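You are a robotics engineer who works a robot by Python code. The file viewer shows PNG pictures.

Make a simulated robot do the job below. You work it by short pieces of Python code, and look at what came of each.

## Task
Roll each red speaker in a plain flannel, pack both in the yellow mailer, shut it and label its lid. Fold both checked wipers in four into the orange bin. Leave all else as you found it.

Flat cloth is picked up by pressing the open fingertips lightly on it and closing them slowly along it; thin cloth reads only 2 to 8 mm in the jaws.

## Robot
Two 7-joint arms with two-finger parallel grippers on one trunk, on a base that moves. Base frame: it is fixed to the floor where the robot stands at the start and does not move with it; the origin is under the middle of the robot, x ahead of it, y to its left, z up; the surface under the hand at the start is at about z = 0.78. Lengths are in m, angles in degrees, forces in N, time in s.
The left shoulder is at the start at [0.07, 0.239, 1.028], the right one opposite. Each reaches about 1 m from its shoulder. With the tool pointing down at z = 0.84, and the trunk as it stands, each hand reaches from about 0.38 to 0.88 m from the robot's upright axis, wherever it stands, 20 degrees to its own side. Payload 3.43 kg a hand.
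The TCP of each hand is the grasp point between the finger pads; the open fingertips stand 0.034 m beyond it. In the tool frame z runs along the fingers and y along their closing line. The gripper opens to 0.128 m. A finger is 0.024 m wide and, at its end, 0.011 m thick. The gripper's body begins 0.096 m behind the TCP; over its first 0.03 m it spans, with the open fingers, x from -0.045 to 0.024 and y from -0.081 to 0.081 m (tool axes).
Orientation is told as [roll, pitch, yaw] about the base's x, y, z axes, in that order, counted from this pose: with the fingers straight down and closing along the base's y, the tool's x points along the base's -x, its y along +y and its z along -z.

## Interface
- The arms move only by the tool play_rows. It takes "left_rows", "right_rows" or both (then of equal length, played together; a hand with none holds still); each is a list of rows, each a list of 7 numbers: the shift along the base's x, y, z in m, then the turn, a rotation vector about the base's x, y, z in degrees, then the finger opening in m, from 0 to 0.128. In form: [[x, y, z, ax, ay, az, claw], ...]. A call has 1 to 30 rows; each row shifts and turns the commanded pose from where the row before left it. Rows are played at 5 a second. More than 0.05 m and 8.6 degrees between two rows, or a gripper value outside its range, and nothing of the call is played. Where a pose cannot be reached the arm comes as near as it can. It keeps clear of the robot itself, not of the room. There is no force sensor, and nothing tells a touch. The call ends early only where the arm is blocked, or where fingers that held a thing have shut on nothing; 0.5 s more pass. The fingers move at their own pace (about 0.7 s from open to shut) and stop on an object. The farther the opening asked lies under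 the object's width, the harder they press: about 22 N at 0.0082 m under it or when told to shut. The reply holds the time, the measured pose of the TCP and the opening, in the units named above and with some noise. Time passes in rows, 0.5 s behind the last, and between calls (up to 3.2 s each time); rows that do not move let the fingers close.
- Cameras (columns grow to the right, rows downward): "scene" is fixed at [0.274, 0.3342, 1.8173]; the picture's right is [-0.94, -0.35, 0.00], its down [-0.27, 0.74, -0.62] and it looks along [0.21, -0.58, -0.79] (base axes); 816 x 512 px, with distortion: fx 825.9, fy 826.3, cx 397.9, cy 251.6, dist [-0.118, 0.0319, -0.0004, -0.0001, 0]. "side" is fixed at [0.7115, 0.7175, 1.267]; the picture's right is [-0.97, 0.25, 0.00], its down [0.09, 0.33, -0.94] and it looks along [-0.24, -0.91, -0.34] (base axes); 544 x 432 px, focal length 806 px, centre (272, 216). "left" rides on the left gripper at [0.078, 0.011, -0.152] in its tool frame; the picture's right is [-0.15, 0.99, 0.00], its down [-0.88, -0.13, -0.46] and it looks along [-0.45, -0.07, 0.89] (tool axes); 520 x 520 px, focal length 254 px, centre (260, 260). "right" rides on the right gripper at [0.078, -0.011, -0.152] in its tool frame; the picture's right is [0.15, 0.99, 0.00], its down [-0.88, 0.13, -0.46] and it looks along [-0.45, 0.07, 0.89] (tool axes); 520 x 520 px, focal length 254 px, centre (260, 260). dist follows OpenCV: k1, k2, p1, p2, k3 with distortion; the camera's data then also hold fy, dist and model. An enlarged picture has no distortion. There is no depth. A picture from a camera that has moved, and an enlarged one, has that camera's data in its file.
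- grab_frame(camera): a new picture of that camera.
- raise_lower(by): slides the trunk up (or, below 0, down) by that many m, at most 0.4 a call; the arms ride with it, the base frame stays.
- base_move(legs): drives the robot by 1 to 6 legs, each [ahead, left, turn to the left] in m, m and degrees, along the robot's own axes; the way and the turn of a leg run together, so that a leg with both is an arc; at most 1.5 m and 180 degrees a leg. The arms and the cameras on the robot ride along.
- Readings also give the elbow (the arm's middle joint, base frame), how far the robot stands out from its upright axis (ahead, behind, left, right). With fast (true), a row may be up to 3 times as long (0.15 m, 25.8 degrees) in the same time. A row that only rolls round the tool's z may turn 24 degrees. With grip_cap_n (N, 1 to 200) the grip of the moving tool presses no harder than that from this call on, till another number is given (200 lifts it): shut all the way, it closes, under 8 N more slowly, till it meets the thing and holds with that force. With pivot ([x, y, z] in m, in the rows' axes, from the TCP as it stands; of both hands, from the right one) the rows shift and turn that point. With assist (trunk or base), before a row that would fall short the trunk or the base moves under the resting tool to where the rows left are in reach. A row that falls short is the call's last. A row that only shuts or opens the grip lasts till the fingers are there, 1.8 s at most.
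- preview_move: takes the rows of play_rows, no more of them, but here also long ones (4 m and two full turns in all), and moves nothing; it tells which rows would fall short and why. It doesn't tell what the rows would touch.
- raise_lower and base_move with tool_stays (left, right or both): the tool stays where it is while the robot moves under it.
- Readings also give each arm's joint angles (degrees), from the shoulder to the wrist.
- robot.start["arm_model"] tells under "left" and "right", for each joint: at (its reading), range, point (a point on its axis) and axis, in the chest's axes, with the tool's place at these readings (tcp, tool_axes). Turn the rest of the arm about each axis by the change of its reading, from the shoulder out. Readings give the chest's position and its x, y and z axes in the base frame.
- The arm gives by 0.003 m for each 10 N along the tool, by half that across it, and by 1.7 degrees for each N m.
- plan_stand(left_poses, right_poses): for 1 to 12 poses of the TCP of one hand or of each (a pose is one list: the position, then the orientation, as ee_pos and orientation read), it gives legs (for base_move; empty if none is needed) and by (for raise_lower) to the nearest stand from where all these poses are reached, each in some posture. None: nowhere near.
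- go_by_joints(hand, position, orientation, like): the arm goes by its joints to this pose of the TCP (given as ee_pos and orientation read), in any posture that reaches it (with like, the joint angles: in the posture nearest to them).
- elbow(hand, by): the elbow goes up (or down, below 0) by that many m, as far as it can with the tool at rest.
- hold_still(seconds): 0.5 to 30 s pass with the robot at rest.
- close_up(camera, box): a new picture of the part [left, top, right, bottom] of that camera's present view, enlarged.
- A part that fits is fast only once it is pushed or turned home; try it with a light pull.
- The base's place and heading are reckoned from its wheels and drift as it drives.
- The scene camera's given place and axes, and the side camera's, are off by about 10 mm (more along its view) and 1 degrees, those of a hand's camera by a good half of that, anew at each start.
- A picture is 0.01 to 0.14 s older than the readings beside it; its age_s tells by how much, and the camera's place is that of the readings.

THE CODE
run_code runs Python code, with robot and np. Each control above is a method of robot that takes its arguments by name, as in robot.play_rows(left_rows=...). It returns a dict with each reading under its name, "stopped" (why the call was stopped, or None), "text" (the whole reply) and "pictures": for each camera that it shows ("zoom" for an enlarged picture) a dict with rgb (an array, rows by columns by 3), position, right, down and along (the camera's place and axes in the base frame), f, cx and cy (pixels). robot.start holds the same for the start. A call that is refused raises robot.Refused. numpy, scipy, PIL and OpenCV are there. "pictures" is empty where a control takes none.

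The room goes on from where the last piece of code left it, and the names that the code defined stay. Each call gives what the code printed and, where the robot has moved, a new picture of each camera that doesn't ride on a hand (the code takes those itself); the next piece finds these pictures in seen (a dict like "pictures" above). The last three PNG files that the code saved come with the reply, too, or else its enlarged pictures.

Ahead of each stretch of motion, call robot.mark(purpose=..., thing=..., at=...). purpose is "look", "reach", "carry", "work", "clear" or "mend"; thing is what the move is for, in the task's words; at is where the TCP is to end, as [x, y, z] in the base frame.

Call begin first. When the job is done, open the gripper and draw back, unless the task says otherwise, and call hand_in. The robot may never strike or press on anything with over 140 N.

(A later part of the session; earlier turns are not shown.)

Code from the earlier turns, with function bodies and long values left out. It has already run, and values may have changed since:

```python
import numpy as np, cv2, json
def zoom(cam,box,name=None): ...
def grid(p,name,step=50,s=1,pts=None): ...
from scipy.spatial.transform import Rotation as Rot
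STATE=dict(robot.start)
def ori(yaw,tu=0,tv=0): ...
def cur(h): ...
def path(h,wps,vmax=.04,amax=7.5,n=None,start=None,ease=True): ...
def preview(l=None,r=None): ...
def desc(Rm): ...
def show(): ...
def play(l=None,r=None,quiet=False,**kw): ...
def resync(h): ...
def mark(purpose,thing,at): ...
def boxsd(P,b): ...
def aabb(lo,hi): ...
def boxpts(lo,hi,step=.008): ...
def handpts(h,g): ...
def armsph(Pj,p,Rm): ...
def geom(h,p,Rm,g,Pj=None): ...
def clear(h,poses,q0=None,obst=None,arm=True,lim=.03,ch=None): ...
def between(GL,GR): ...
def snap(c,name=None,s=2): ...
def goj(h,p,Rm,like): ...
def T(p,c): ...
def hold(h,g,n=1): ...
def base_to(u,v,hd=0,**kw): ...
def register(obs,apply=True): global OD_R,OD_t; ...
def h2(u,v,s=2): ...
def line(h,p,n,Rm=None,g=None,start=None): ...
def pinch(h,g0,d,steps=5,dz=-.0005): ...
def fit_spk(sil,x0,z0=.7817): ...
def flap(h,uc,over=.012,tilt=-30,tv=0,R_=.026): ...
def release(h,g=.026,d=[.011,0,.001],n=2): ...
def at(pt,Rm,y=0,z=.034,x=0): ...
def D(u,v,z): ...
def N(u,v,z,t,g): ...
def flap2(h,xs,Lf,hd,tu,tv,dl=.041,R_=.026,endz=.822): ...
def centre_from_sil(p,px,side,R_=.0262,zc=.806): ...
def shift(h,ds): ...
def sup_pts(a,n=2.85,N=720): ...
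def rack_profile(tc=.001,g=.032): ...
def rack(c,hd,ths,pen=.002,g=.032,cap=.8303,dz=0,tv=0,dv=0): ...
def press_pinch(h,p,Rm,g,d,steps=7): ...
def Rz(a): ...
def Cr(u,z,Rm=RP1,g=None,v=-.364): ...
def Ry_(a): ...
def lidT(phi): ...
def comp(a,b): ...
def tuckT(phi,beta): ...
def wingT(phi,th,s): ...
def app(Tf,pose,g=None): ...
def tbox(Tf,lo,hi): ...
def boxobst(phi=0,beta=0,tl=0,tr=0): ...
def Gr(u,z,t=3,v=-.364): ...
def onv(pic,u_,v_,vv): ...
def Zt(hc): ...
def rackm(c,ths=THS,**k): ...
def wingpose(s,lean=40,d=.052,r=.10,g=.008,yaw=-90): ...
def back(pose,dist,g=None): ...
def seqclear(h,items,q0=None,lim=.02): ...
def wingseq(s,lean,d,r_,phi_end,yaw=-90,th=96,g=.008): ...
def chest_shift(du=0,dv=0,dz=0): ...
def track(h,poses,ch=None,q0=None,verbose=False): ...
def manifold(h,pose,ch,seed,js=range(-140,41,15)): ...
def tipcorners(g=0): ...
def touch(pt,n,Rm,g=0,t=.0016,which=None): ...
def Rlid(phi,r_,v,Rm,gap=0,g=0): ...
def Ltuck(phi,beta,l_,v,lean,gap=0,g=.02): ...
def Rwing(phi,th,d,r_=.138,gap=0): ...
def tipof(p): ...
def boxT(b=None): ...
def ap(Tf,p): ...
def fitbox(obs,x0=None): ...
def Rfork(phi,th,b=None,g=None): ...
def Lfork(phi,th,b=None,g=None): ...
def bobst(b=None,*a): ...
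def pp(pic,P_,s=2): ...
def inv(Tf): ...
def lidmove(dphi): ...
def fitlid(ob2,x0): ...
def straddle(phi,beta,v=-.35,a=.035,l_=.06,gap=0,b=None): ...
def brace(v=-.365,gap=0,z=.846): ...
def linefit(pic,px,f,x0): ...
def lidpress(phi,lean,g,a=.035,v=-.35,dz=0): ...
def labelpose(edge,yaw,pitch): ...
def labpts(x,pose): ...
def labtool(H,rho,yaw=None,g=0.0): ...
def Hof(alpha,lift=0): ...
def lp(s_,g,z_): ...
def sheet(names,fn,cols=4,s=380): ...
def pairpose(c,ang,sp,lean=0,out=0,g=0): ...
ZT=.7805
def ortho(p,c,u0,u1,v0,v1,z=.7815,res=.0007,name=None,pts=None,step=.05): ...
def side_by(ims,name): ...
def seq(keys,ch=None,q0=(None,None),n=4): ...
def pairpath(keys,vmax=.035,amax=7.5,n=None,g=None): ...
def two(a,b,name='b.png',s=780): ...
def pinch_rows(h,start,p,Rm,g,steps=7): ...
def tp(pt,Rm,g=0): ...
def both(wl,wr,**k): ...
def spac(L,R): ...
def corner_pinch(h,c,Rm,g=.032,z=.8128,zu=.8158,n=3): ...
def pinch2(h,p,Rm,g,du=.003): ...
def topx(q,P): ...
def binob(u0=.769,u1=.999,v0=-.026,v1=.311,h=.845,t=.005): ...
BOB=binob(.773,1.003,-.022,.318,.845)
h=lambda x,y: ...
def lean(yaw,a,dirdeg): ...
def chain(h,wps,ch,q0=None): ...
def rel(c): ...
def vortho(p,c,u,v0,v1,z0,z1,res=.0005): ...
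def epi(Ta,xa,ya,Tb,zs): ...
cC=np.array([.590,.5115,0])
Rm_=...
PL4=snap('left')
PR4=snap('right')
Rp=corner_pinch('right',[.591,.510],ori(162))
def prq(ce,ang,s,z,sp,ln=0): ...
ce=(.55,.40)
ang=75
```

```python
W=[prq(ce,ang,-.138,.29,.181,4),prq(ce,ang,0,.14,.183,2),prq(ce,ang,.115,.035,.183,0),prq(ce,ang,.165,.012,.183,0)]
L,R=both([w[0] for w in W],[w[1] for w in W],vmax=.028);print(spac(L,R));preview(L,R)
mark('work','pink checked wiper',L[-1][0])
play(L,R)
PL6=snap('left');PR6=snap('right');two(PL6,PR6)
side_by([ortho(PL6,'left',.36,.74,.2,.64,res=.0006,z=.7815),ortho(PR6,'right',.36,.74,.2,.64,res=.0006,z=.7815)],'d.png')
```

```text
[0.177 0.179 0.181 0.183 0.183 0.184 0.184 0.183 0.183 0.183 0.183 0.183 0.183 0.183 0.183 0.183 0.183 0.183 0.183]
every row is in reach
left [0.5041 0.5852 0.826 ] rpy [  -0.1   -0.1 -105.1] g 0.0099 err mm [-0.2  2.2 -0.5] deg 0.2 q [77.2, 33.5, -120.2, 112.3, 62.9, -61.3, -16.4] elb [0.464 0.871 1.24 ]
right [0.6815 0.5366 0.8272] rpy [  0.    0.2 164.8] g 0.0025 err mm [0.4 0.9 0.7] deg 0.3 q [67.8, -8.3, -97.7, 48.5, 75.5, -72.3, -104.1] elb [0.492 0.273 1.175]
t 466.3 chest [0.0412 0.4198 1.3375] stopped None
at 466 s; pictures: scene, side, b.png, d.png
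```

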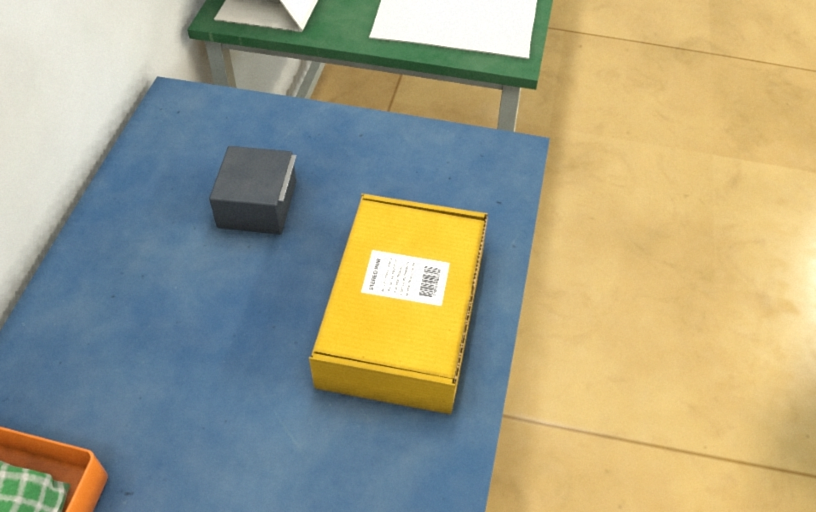

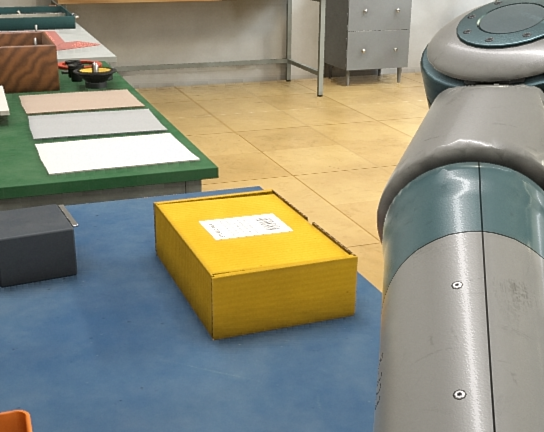

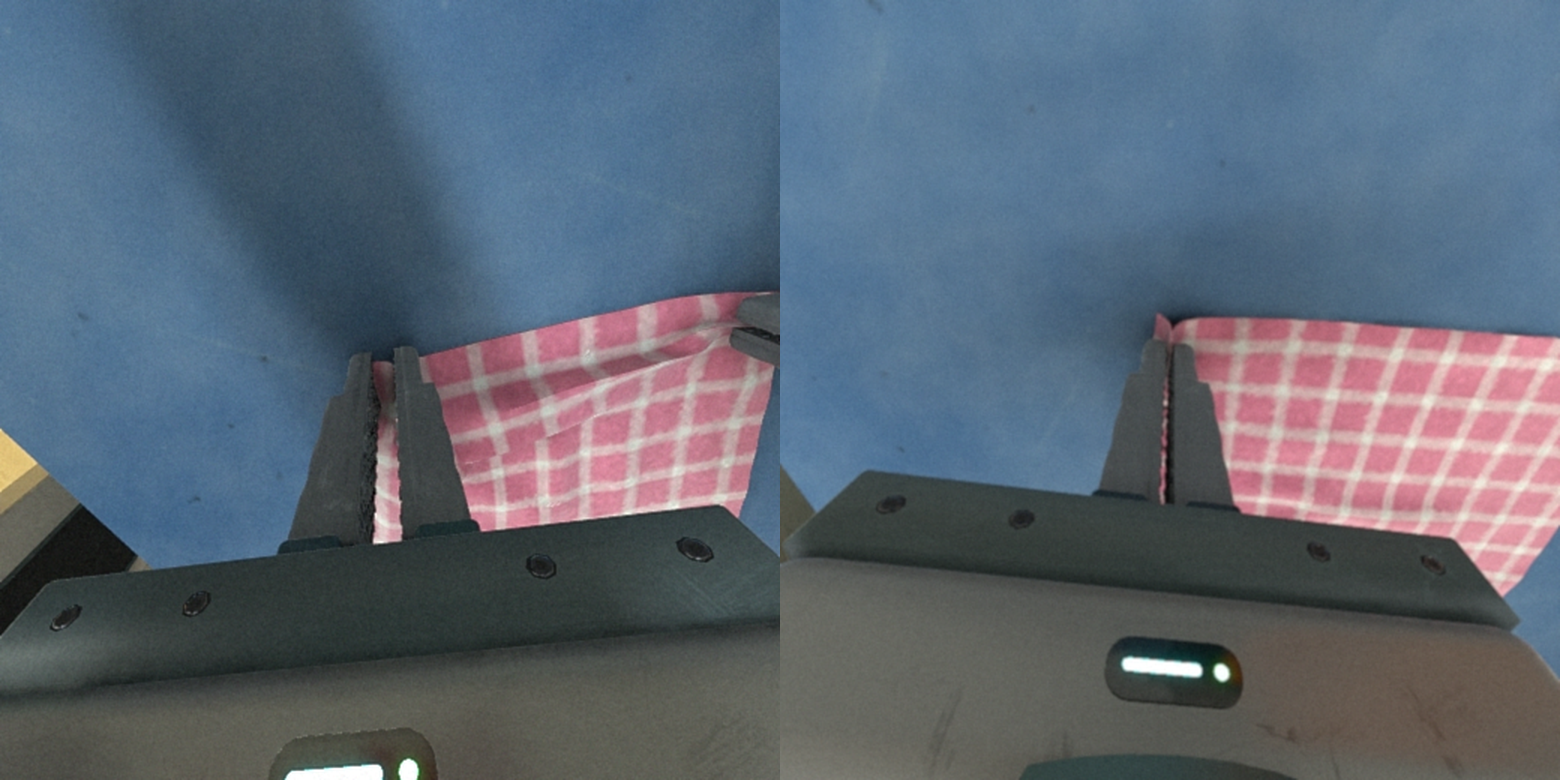

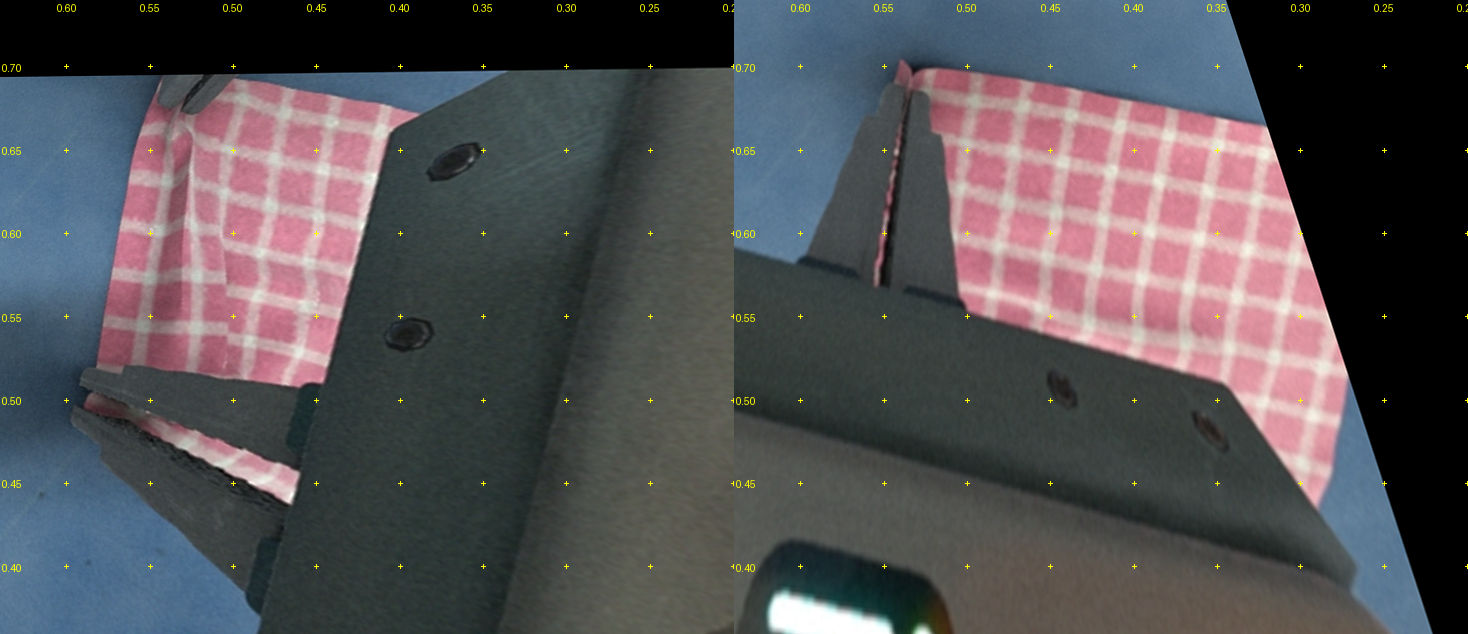

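```python
pl0,RL,_=cur('left');pr0,RR,_=cur('right')
ah=np.array([np.cos(np.radians(75)),np.sin(np.radians(75)),0]);sd=np.array([-ah[1],ah[0],0])
pzr=np.array([pr0[0],pr0[1],.8145]);pzl=np.array([pl0[0],pl0[1]-.001,.8152])
R=[(pzr+[0,0,.005],RR,0),(pzr,RR,0),(pzr,RR,0)]+[(pzr+ah*.016*f,RR,.002+.032*f) for f in(.25,.5,.75,1)]
L=[(pzl+[0,0,.005],RL,0),(pzl,RL,0),(pzl,RL,0)]+[(pzl+sd*.018*f,RL,.01+.036*f) for f in(.25,.5,.75,1)]
kh=([.557,.437,ZT+.10],76,.22,0,0,.043);PL,PR=pairpose(*kh)
wl=[(L[-1][0]+[0,0,.06],ori(-100),.046),PL];wr=[(R[-1][0]+[0,0,.045],RR,.036),PR]
n=max(len(path('left',wl,start=L[-1])),len(path('right',wr,start=R[-1])))
L2_=path('left',wl,start=L[-1],n=n);R2_=path('right',wr,start=R[-1],n=n)
GL,_=clear('left',L+L2_,obst=BOB);GR,_=clear('right',R+R2_,obst=BOB);between(GL,GR);preview(L+L2_,R+R2_)
mark('clear','pink checked wiper',L[-1][0])
play(L,R,quiet=True)
mark('reach','pink checked wiper',L2_[-1][0])
play(L2_,R2_)
PL7=snap('left');PR7=snap('right');two(PL7,PR7)
side_by([ortho(PL7,'left',.36,.74,.2,.64,res=.0006,z=.7815),ortho(PR7,'right',.36,.74,.2,.64,res=.0006,z=.7815)],'d.png')
```

```text
left n 22 {('fing', 'table'): (0.0012, 6)} ikerr 0.0 q [  71.   22. -102.  122.   65.  -84.   88.]
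right n 22 {('fing', 'table'): (0.0005, 6)} ikerr 0.0 q [ 75.  13. -96.  80.  77. -78. -97.]
hand to hand (0.0724, 2, 'arm', 'arm')
every row is in reach
left [0.4499 0.4651 0.9139] rpy [ -0.   -0.1 -14.1] g 0.0434 err mm [-0.4  1.5 -0.6] deg 0.2 q [71.6, 22.9, -101.8, 122.6, 65.1, -83.8, 88.5] elb [0.489 0.797 1.202]
right [0.6639 0.4103 0.9154] rpy [  0.    0.1 166. ] g 0.0426 err mm [ 0.2 -0.1  0.9] deg 0.1 q [75.8, 13.4, -96.5, 81.2, 77.2, -78.3, -95.8] elb [0.516 0.112 1.229]
t 471.9 chest [0.0411 0.4185 1.3367] stopped None
at 472 s; pictures: scene, side, b.png, d.png
```

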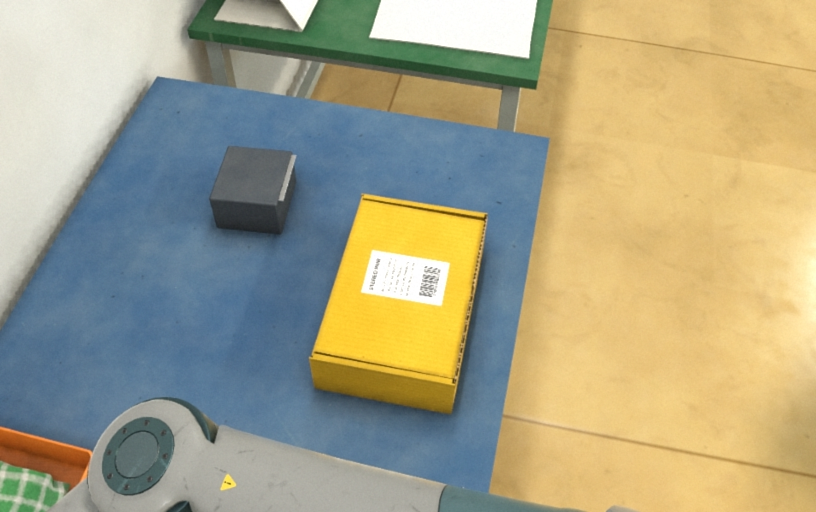

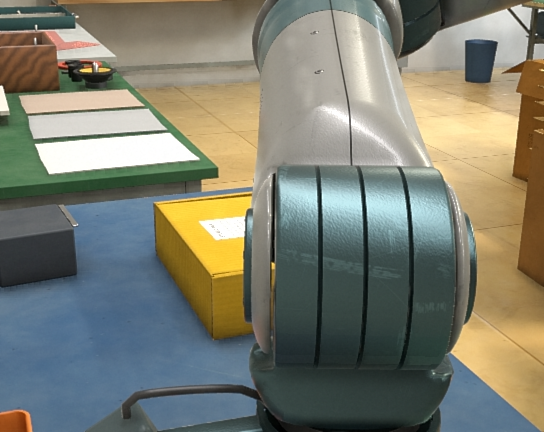

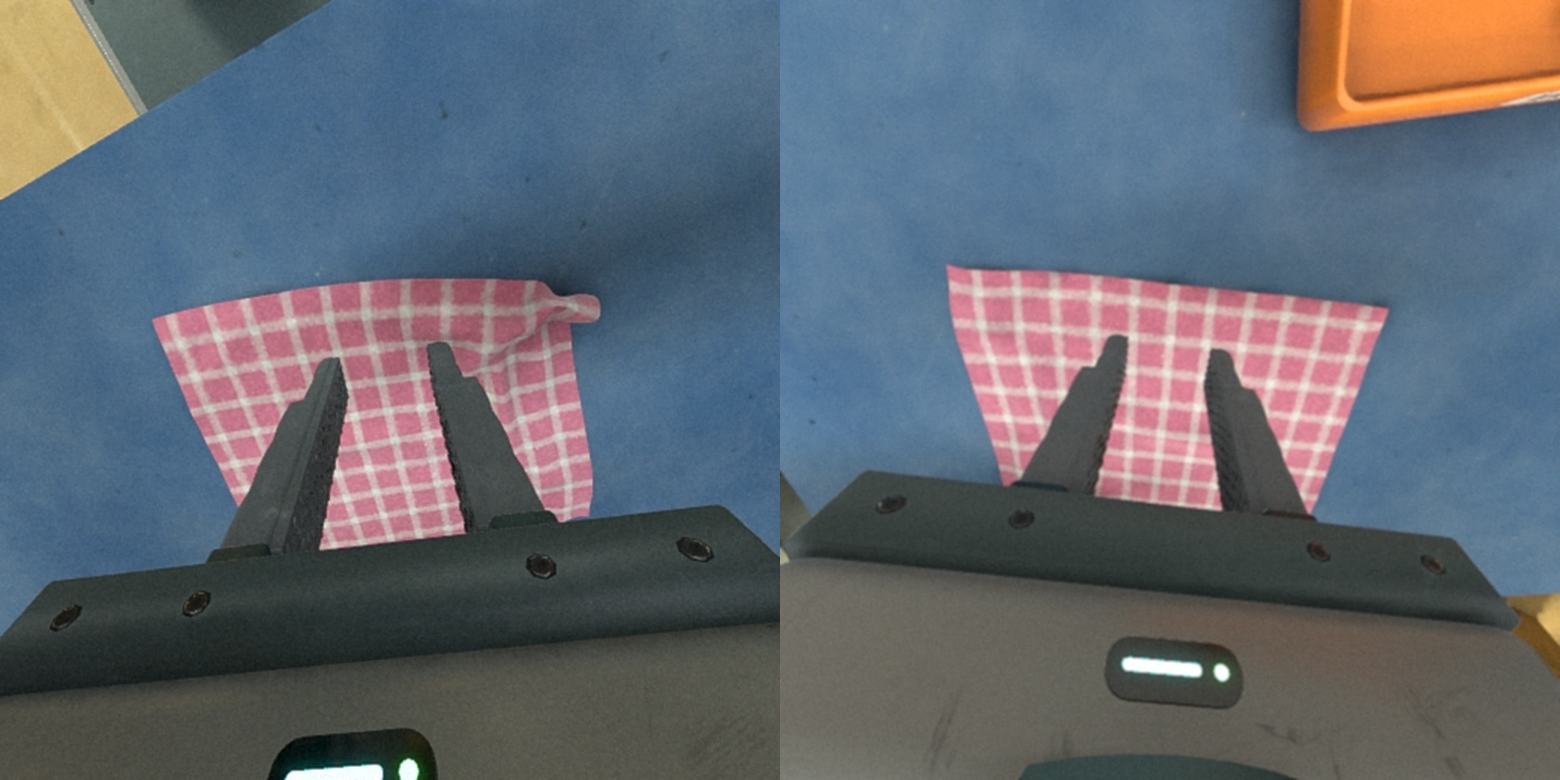

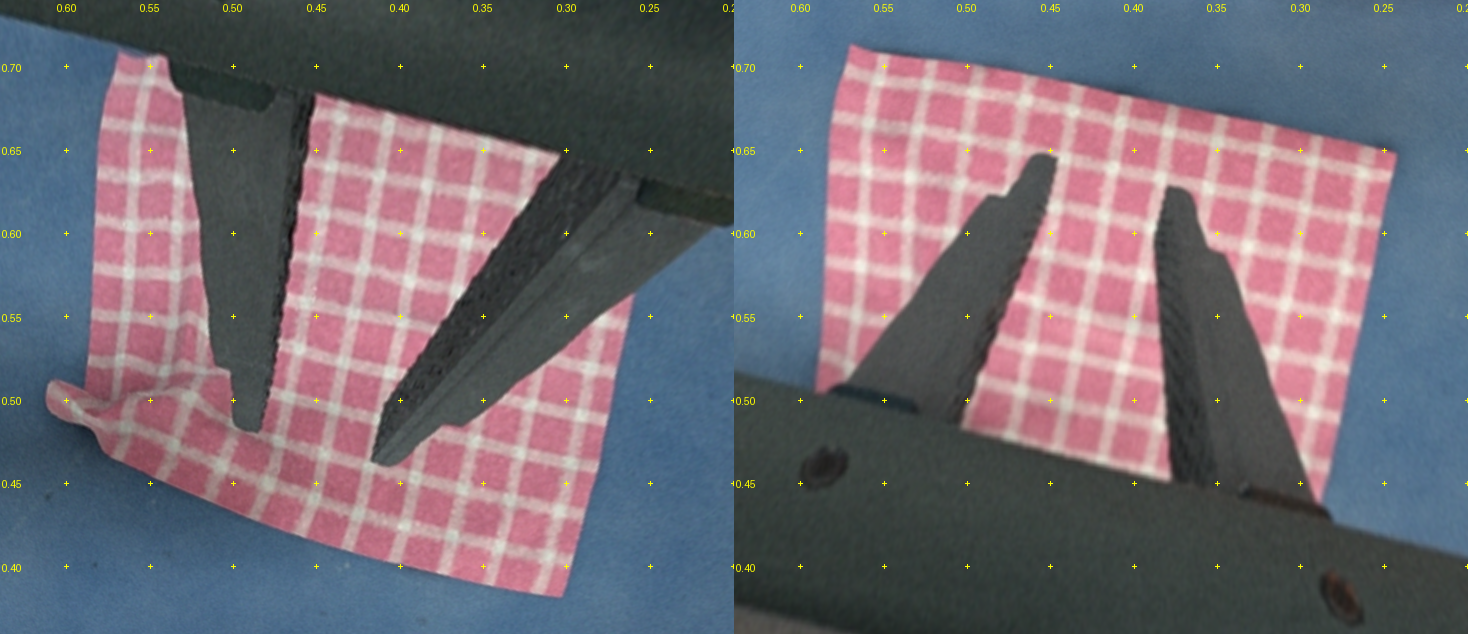

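```python
ZB7=zoom('left',[315,165,415,265],'c.png')
ortho(ZB7,'left',.42,.56,.50,.64,res=.0002,z=.7815,step=.02,name='d.png');
```

```text
at 472 s; pictures: c.png, d.png
```

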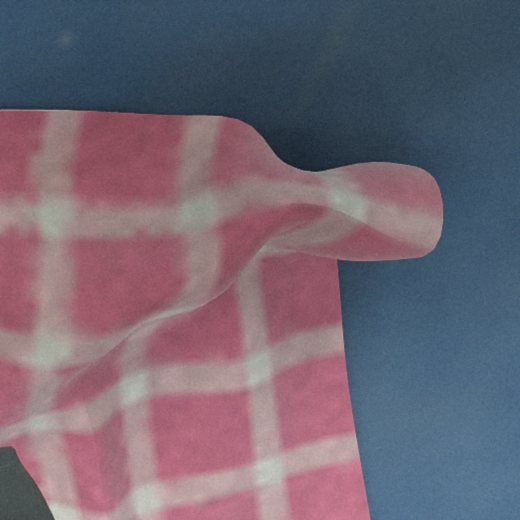

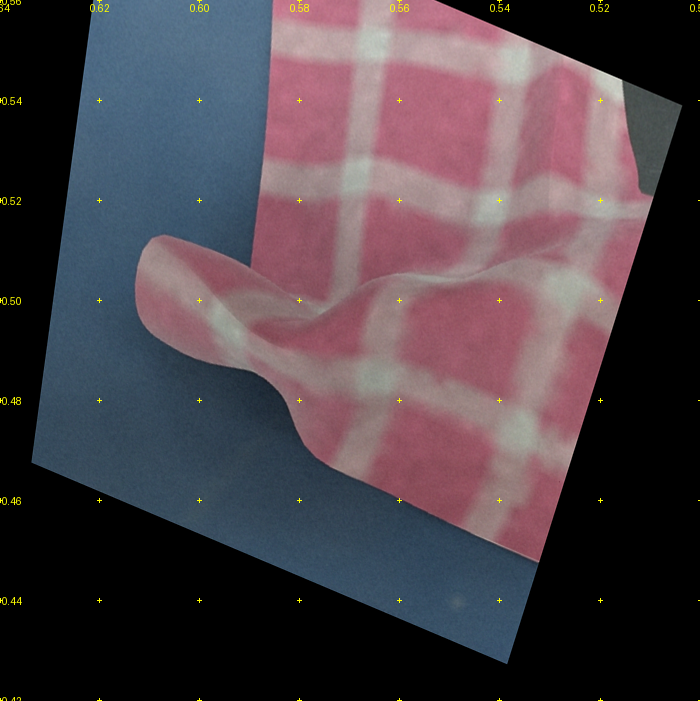

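```python
RLs=ori(-10)
L=path('left',[([.53,.565,.868],RLs,.008),([.545,.580,.826],RLs,.004),([.532,.582,.8172],RLs,.004)],vmax=.035)
L+=path('left',[([.49,.587,.8168],RLs,.004),([.432,.597,.8166],RLs,.004)],start=L[-1],n=8)
L+=path('left',[([.42,.585,.85],RLs,.02),([.425,.52,.875],ori(-14),.043)],start=L[-1],n=4)
GL,_=clear('left',L,obst=BOB);GR,_=clear('right',[cur('right')],obst=BOB);between(GL,GR);preview(L,None)
mark('work','pink checked wiper',[.432,.597,.8166])
play(L,None)
PL8=snap('left');PR8=snap('right');two(PL8,PR8)
ZB8=zoom('left',[290,170,420,300],'c.png')
side_by([ortho(PL8,'left',.36,.74,.2,.66,res=.0006,z=.7815),ortho(PR8,'right',.36,.74,.2,.66,res=.0006,z=.7815)],'d.png')
```

```text
left n 20 {('fing', 'table'): (0.0026, 15)} ikerr 0.0 q [  67.   30. -104.  126.   58.  -82.   86.]
right n 1 {} ikerr 0.0 q [ 75.  13. -96.  80.  77. -78. -97.]
hand to hand (0.0919, 5, 'body', 'body')
every row is in reach
left [0.4245 0.5222 0.8747] rpy [  0.1  -0.1 -13.9] g 0.0426 err mm [-0.5  2.2 -0.3] deg 0.2 q [66.5, 30.9, -104.5, 126.7, 57.3, -82.2, 86.7] elb [0.453 0.851 1.177]
right [0.664  0.4108 0.9155] rpy [  0.1   0.1 166. ] g 0.0426 err mm [0.2 0.4 1. ] deg 0.1 q [75.8, 13.3, -96.5, 81.1, 77.2, -78.3, -95.9] elb [0.516 0.113 1.229]
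t 476.6 chest [0.0408 0.4191 1.3369] stopped None
at 477 s; pictures: scene, side, b.png, c.png, d.png
```

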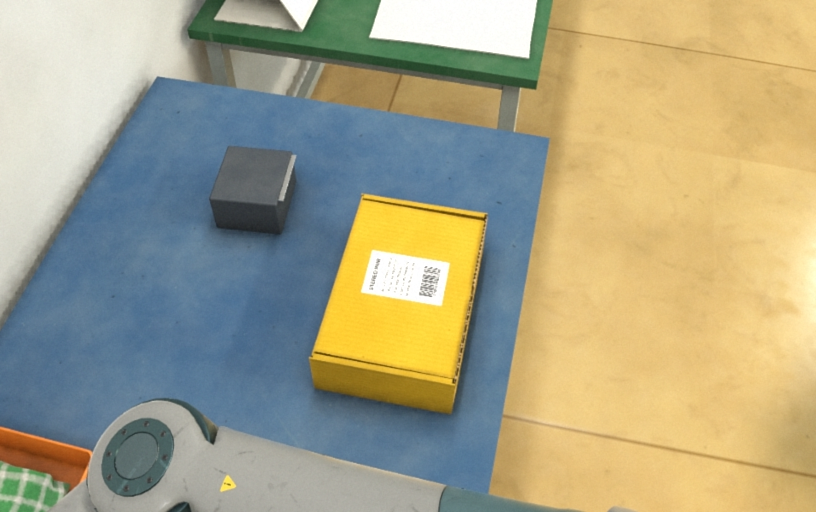

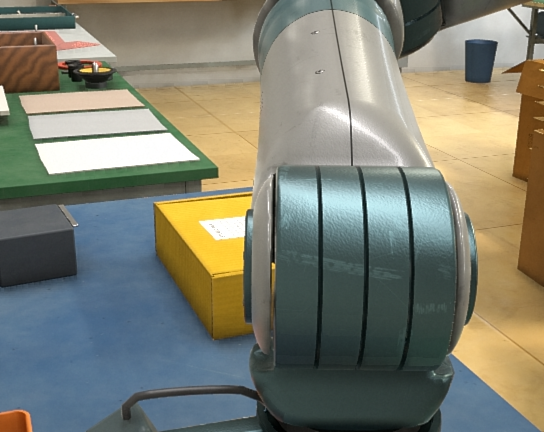

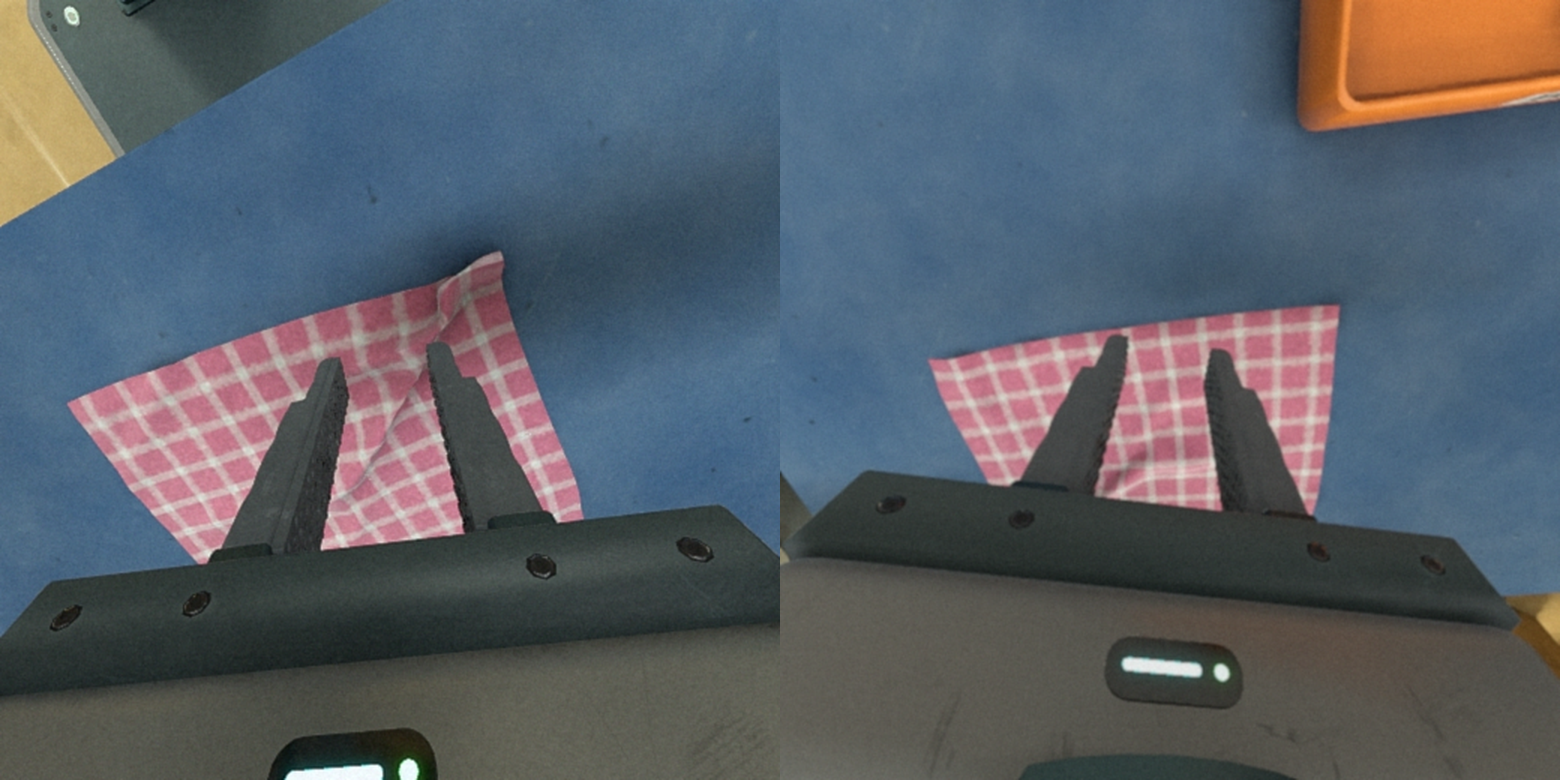

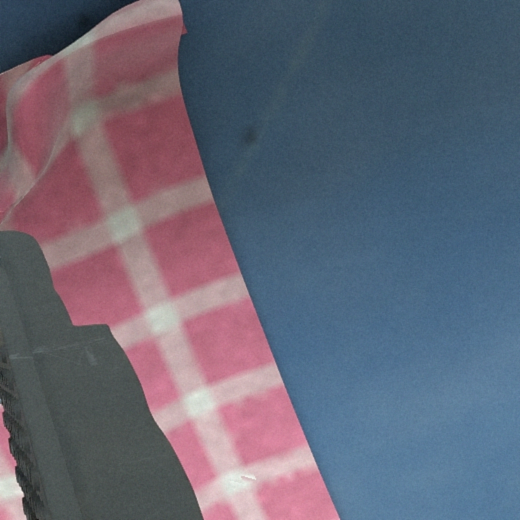

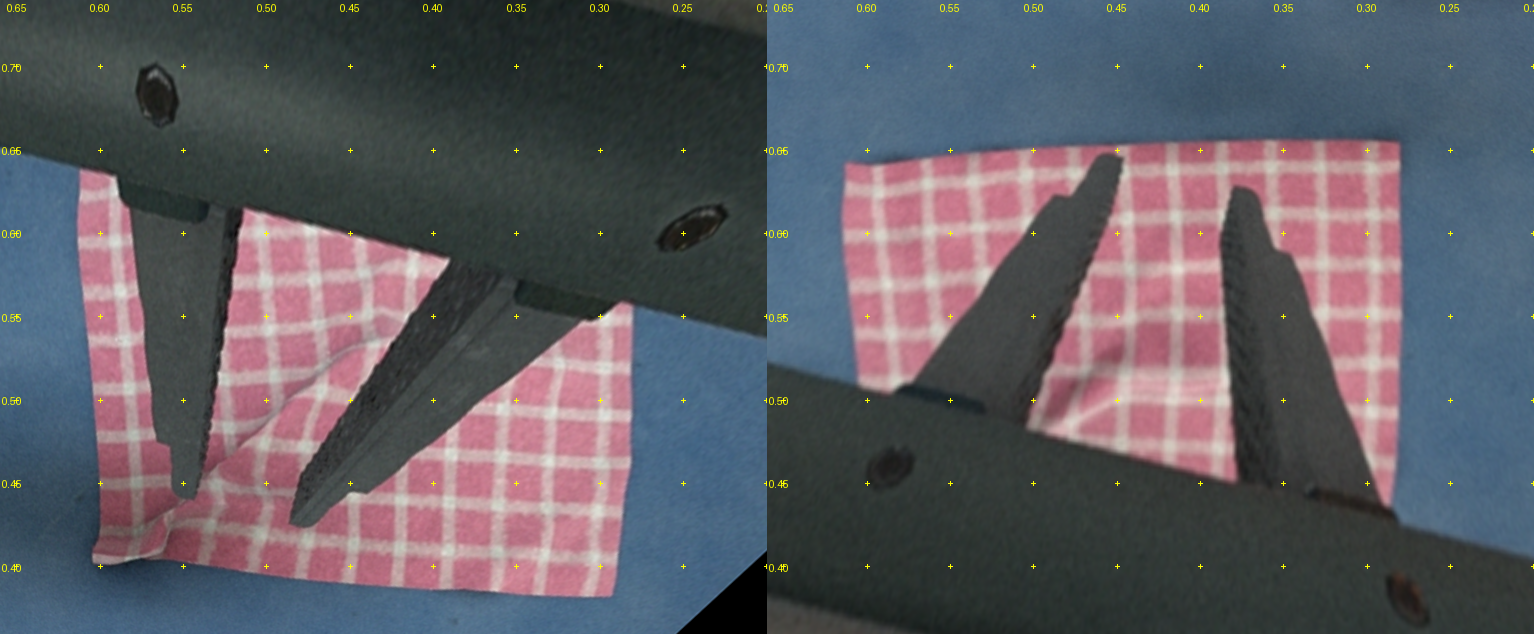

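```python
ZB9=zoom('left',[260,150,360,250],'c.png');grid(ZB9,'c.png',s=2)
```

```text
at 477 s; pictures: c.png
```

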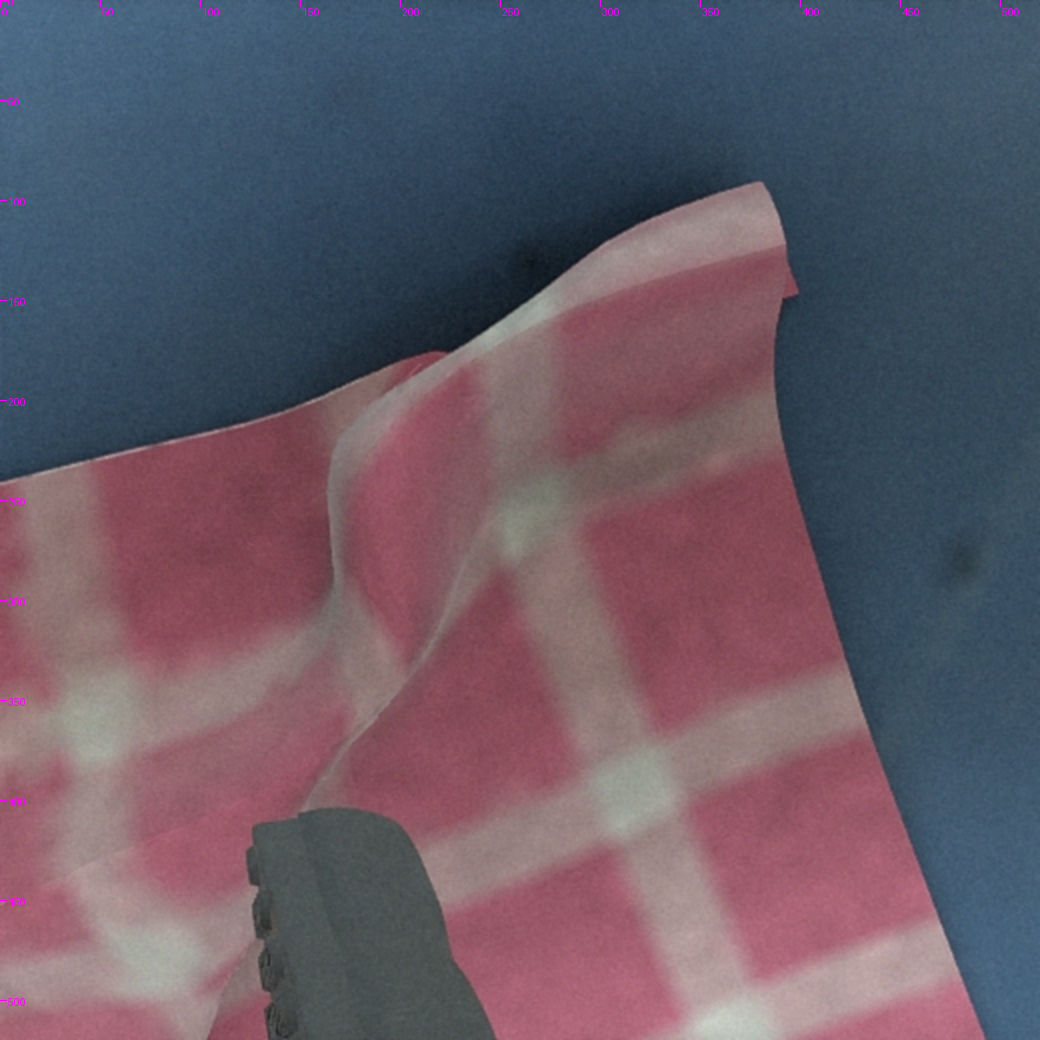

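```python
kp=([.5215,.4488,.7788],88.3,.221,0,0,.043)
(pL,RL,_),(pR,RR,_)=pairpose(*kp)
La,Ra=both([(pL+[0,.004,.022],RL,.043)],[(pR+[0,0,.022],RR,.043)],vmax=.03)
k0=([.5215,.4488,.7818],88.3,.221,0,0);k1=([.525,.46,ZT+.07],88.5,.225,0,0);k2=([.54,.55,ZT+.18],90,.228,6,0)
k3=([.54,.527,ZT+.15],90,.228,10,0);k4=([.54,.43,ZT+.055],90,.228,22,0);k5=([.54,.362,ZT+.013],90,.228,28,0)
Lb,Rb=pairpath([k0,k1,k2],vmax=.028);Lc,Rc=pairpath([k2,k3,k4,k5],vmax=.028)
GL,_=clear('left',La+Lb+Lc,obst=BOB);GR,_=clear('right',Ra+Rb+Rc,obst=BOB);between(GL,GR)
print(min((round(x[0]),x[1]) for x in track('left',La+Lb+Lc)),min((round(x[0]),x[1]) for x in track('right',Ra+Rb+Rc)),len(La+Lb+Lc))
preview((La+Lb+Lc)[:30],(Ra+Rb+Rc)[:30])
mark('reach','pink checked wiper',La[-1][0])
play(La,Ra)
PL9=snap('left');PR9=snap('right')
side_by([ortho(PL9,'left',.36,.60,.26,.64,res=.0005,z=.7815,pts=[pL]),ortho(PR9,'right',.46,.70,.26,.64,res=.0005,z=.7815,pts=[pR])],'d.png')
```

```text
left n 26 {('fing', 'table'): (0.0083, 25)} ikerr 0.0 q [  61.  -10. -109.   85.   68. -103.  102.]
right n 26 {('fing', 'table'): (0.0083, 25)} ikerr 0.0 q [  59.   30.  -87.   81.   86.  -52. -136.]
hand to hand (0.0839, 25, 'arm', 'arm')
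(9, 4) (24, 2) 26
every row is in reach
left [0.4108 0.4579 0.8342] rpy [ 0.1 -0.1 -1.6] g 0.0426 err mm [-0.2  1.8 -0.6] deg 0.2 q [59.6, 21.8, -102.8, 119.6, 53.1, -84.8, 101.1] elb [0.453 0.788 1.123]
right [0.6319 0.446  0.8358] rpy [  0.    0.  178.4] g 0.0426 err mm [-0.   0.5  1. ] deg 0.1 q [70.1, 8.3, -101.3, 77.0, 72.9, -72.4, -104.8] elb [0.506 0.15  1.185]
t 478.1 chest [0.0408 0.4187 1.3364] stopped None
at 478 s; pictures: scene, side, d.png
```

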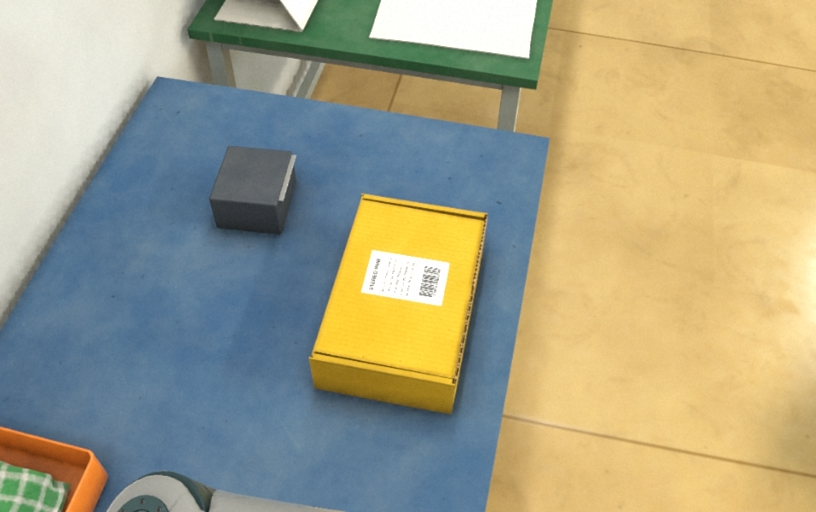

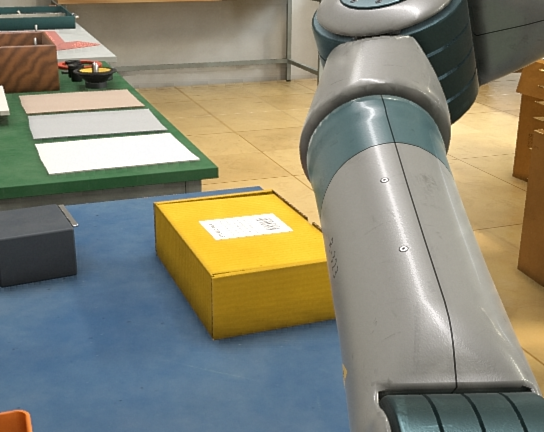

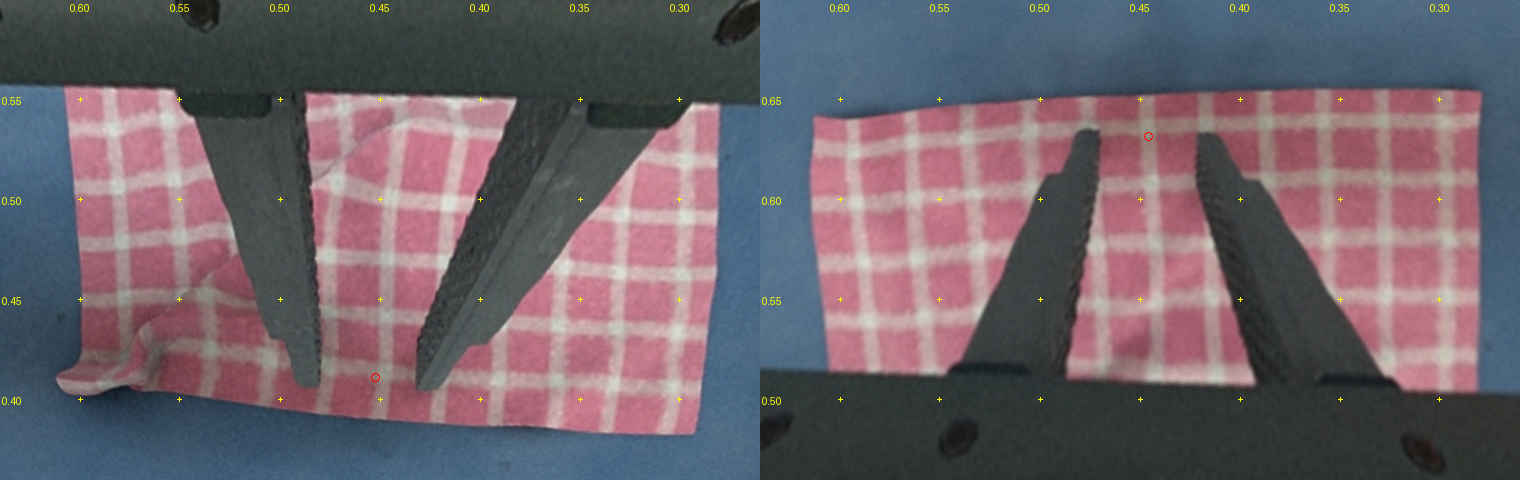

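```python
L=corner_pinch('left',[.411,.4472],RL,g=.043,z=.8130,zu=.8162,n=2);R=corner_pinch('right',[.632,.4455],RR,g=.043,z=.8124,zu=.8155,n=2)
mark('work','pink checked wiper',L[-1][0])
play(L,R)
if min(STATE['left_grip_width'],STATE['right_grip_width'])>.0015:
    k0=([.5215,.4464,.7818],89.6,.221,0,0)
    Lb,Rb=pairpath([k0,k1,k2],vmax=.028)
    mark('work','pink checked wiper',Lb[-1][0])
    play(Lb,Rb)
PL10=snap('left');PR10=snap('right');two(PL10,PR10)
a=zoom('left',[190,150,320,280]);b=zoom('right',[190,150,320,280]);two(a,b,'c.png',600)
```

```text
left [0.4105 0.449  0.8158] rpy [ 0.1 -0.3 -1.9] g 0.0025 err mm [-0.5  1.8 -0.4] deg 0.4 q [58.5, 20.3, -104.1, 116.8, 51.6, -83.2, 100.6] elb [0.452 0.778 1.115]
right [0.6327 0.4458 0.8161] rpy [  0.1   0.2 178.3] g 0.0025 err mm [0.7 0.3 0.6] deg 0.2 q [68.4, 7.6, -101.6, 74.6, 71.8, -71.0, -105.8] elb [0.502 0.155 1.173]
t 487.9 chest [0.0406 0.4186 1.3366] stopped None
left [0.4263 0.5491 0.9936] rpy [ 5.9 -0.1 -0.1] g 0.0025 err mm [ 0.3  2.6 -0.7] deg 0.2 q [75.3, 31.9, -94.5, 135.6, 73.6, -96.3, 104.0] elb [0.472 0.858 1.238]
right [0.6545 0.5476 0.9944] rpy [ -6.    0.  179.9] g 0.0025 err mm [0.5 1.2 0.1] deg 0.1 q [80.6, 0.7, -92.4, 74.5, 82.9, -79.3, -105.5] elb [0.529 0.207 1.266]
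t 490.6 chest [0.0411 0.4193 1.3367] stopped None
at 491 s; pictures: scene, side, b.png, c.png
```

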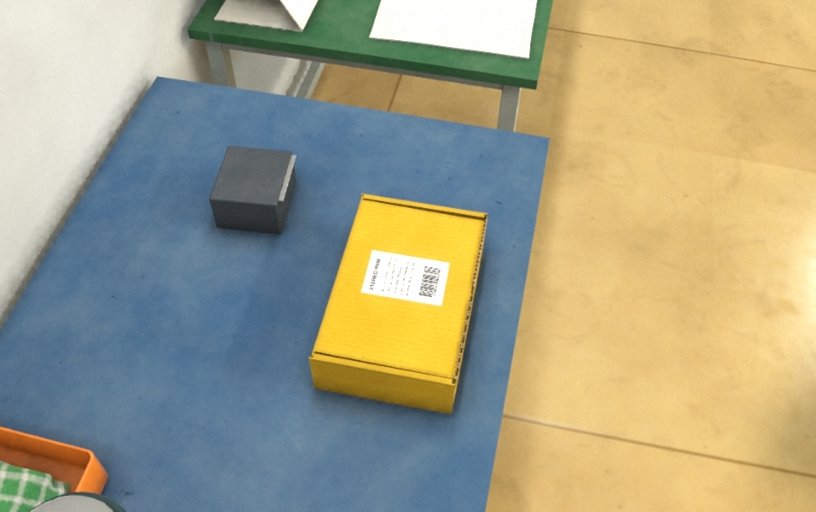

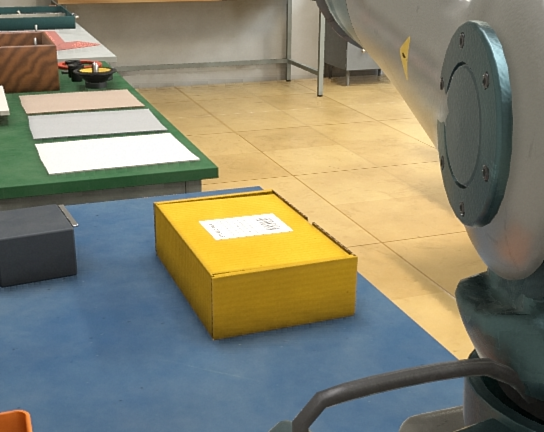

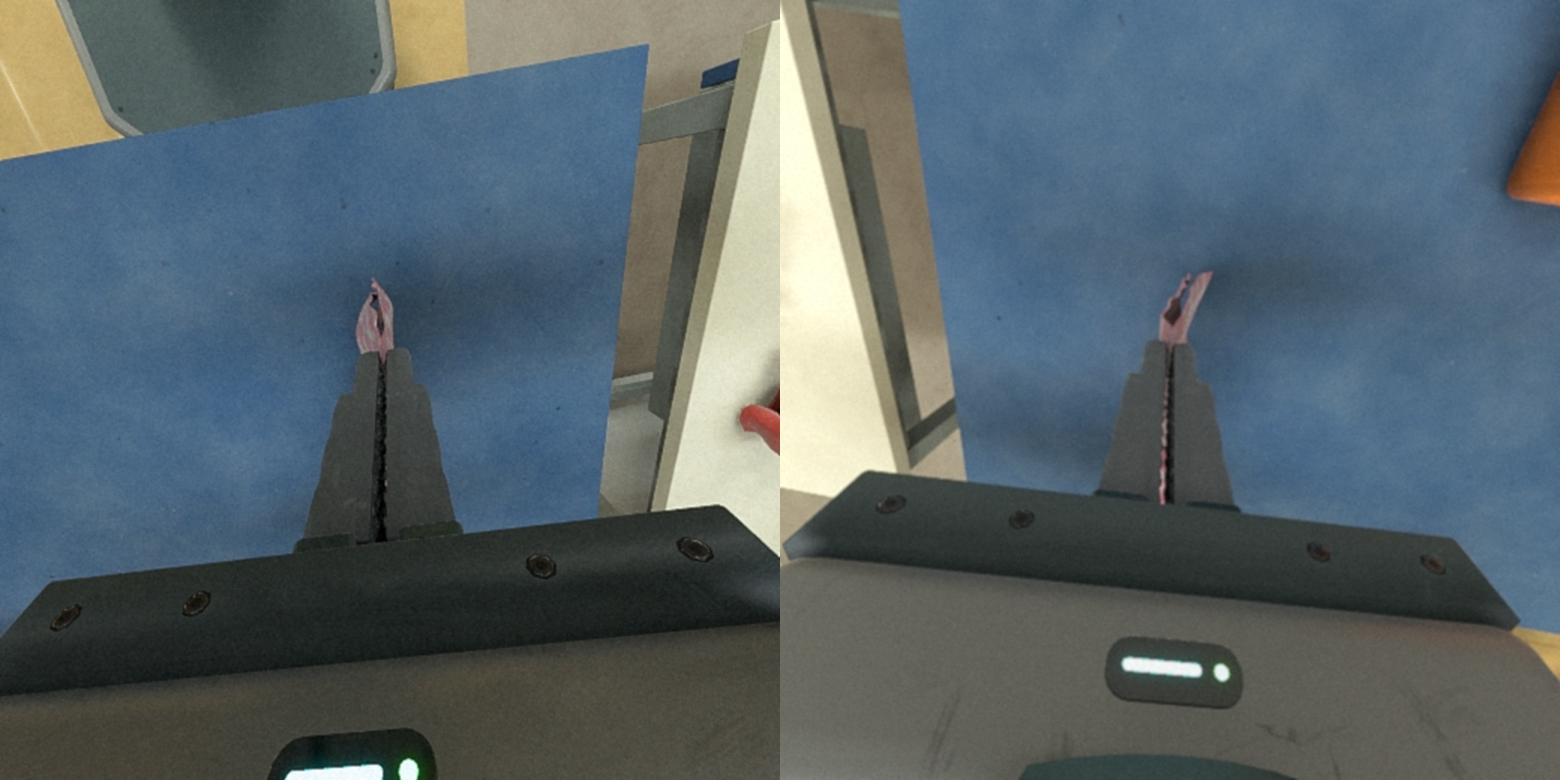

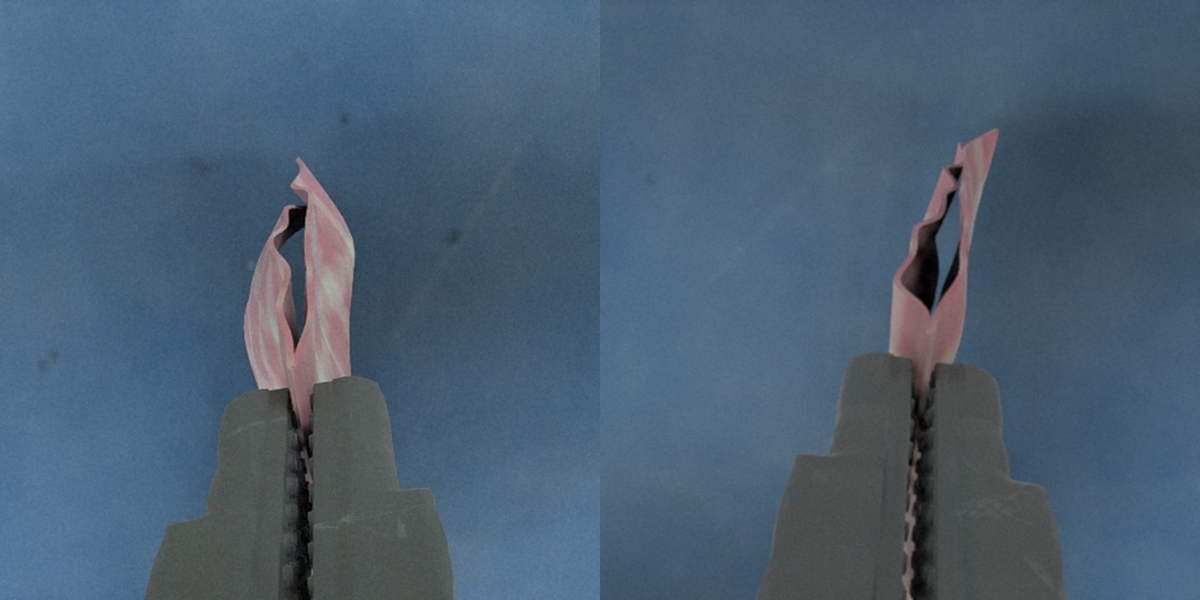

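```python
mark('work','pink checked wiper',Lc[-1][0])
play(Lc,Rc)
PL11=snap('left');PR11=snap('right');two(PL11,PR11)
side_by([ortho(PL11,'left',.37,.71,.30,.58,res=.0005,z=.783),ortho(PR11,'right',.37,.71,.30,.58,res=.0005,z=.783)],'d.png')
```

```text
left [0.426  0.3476 0.8226] rpy [27.9 -0.1  0.1] g 0.0025 err mm [ 0.   1.6 -0.9] deg 0.2 q [63.1, -9.7, -110.5, 86.1, 70.1, -101.4, 104.1] elb [0.472 0.556 1.138]
right [0.6538 0.3462 0.8238] rpy [ -27.9   -0.1 -179.9] g 0.0025 err mm [-0.2  0.1  0.3] deg 0.2 q [59.7, 30.0, -87.7, 81.5, 85.2, -52.2, -134.6] elb [ 0.441 -0.007  1.143]
t 494.4 chest [0.0407 0.4164 1.3366] stopped None
at 494 s; pictures: scene, side, b.png, d.png
```

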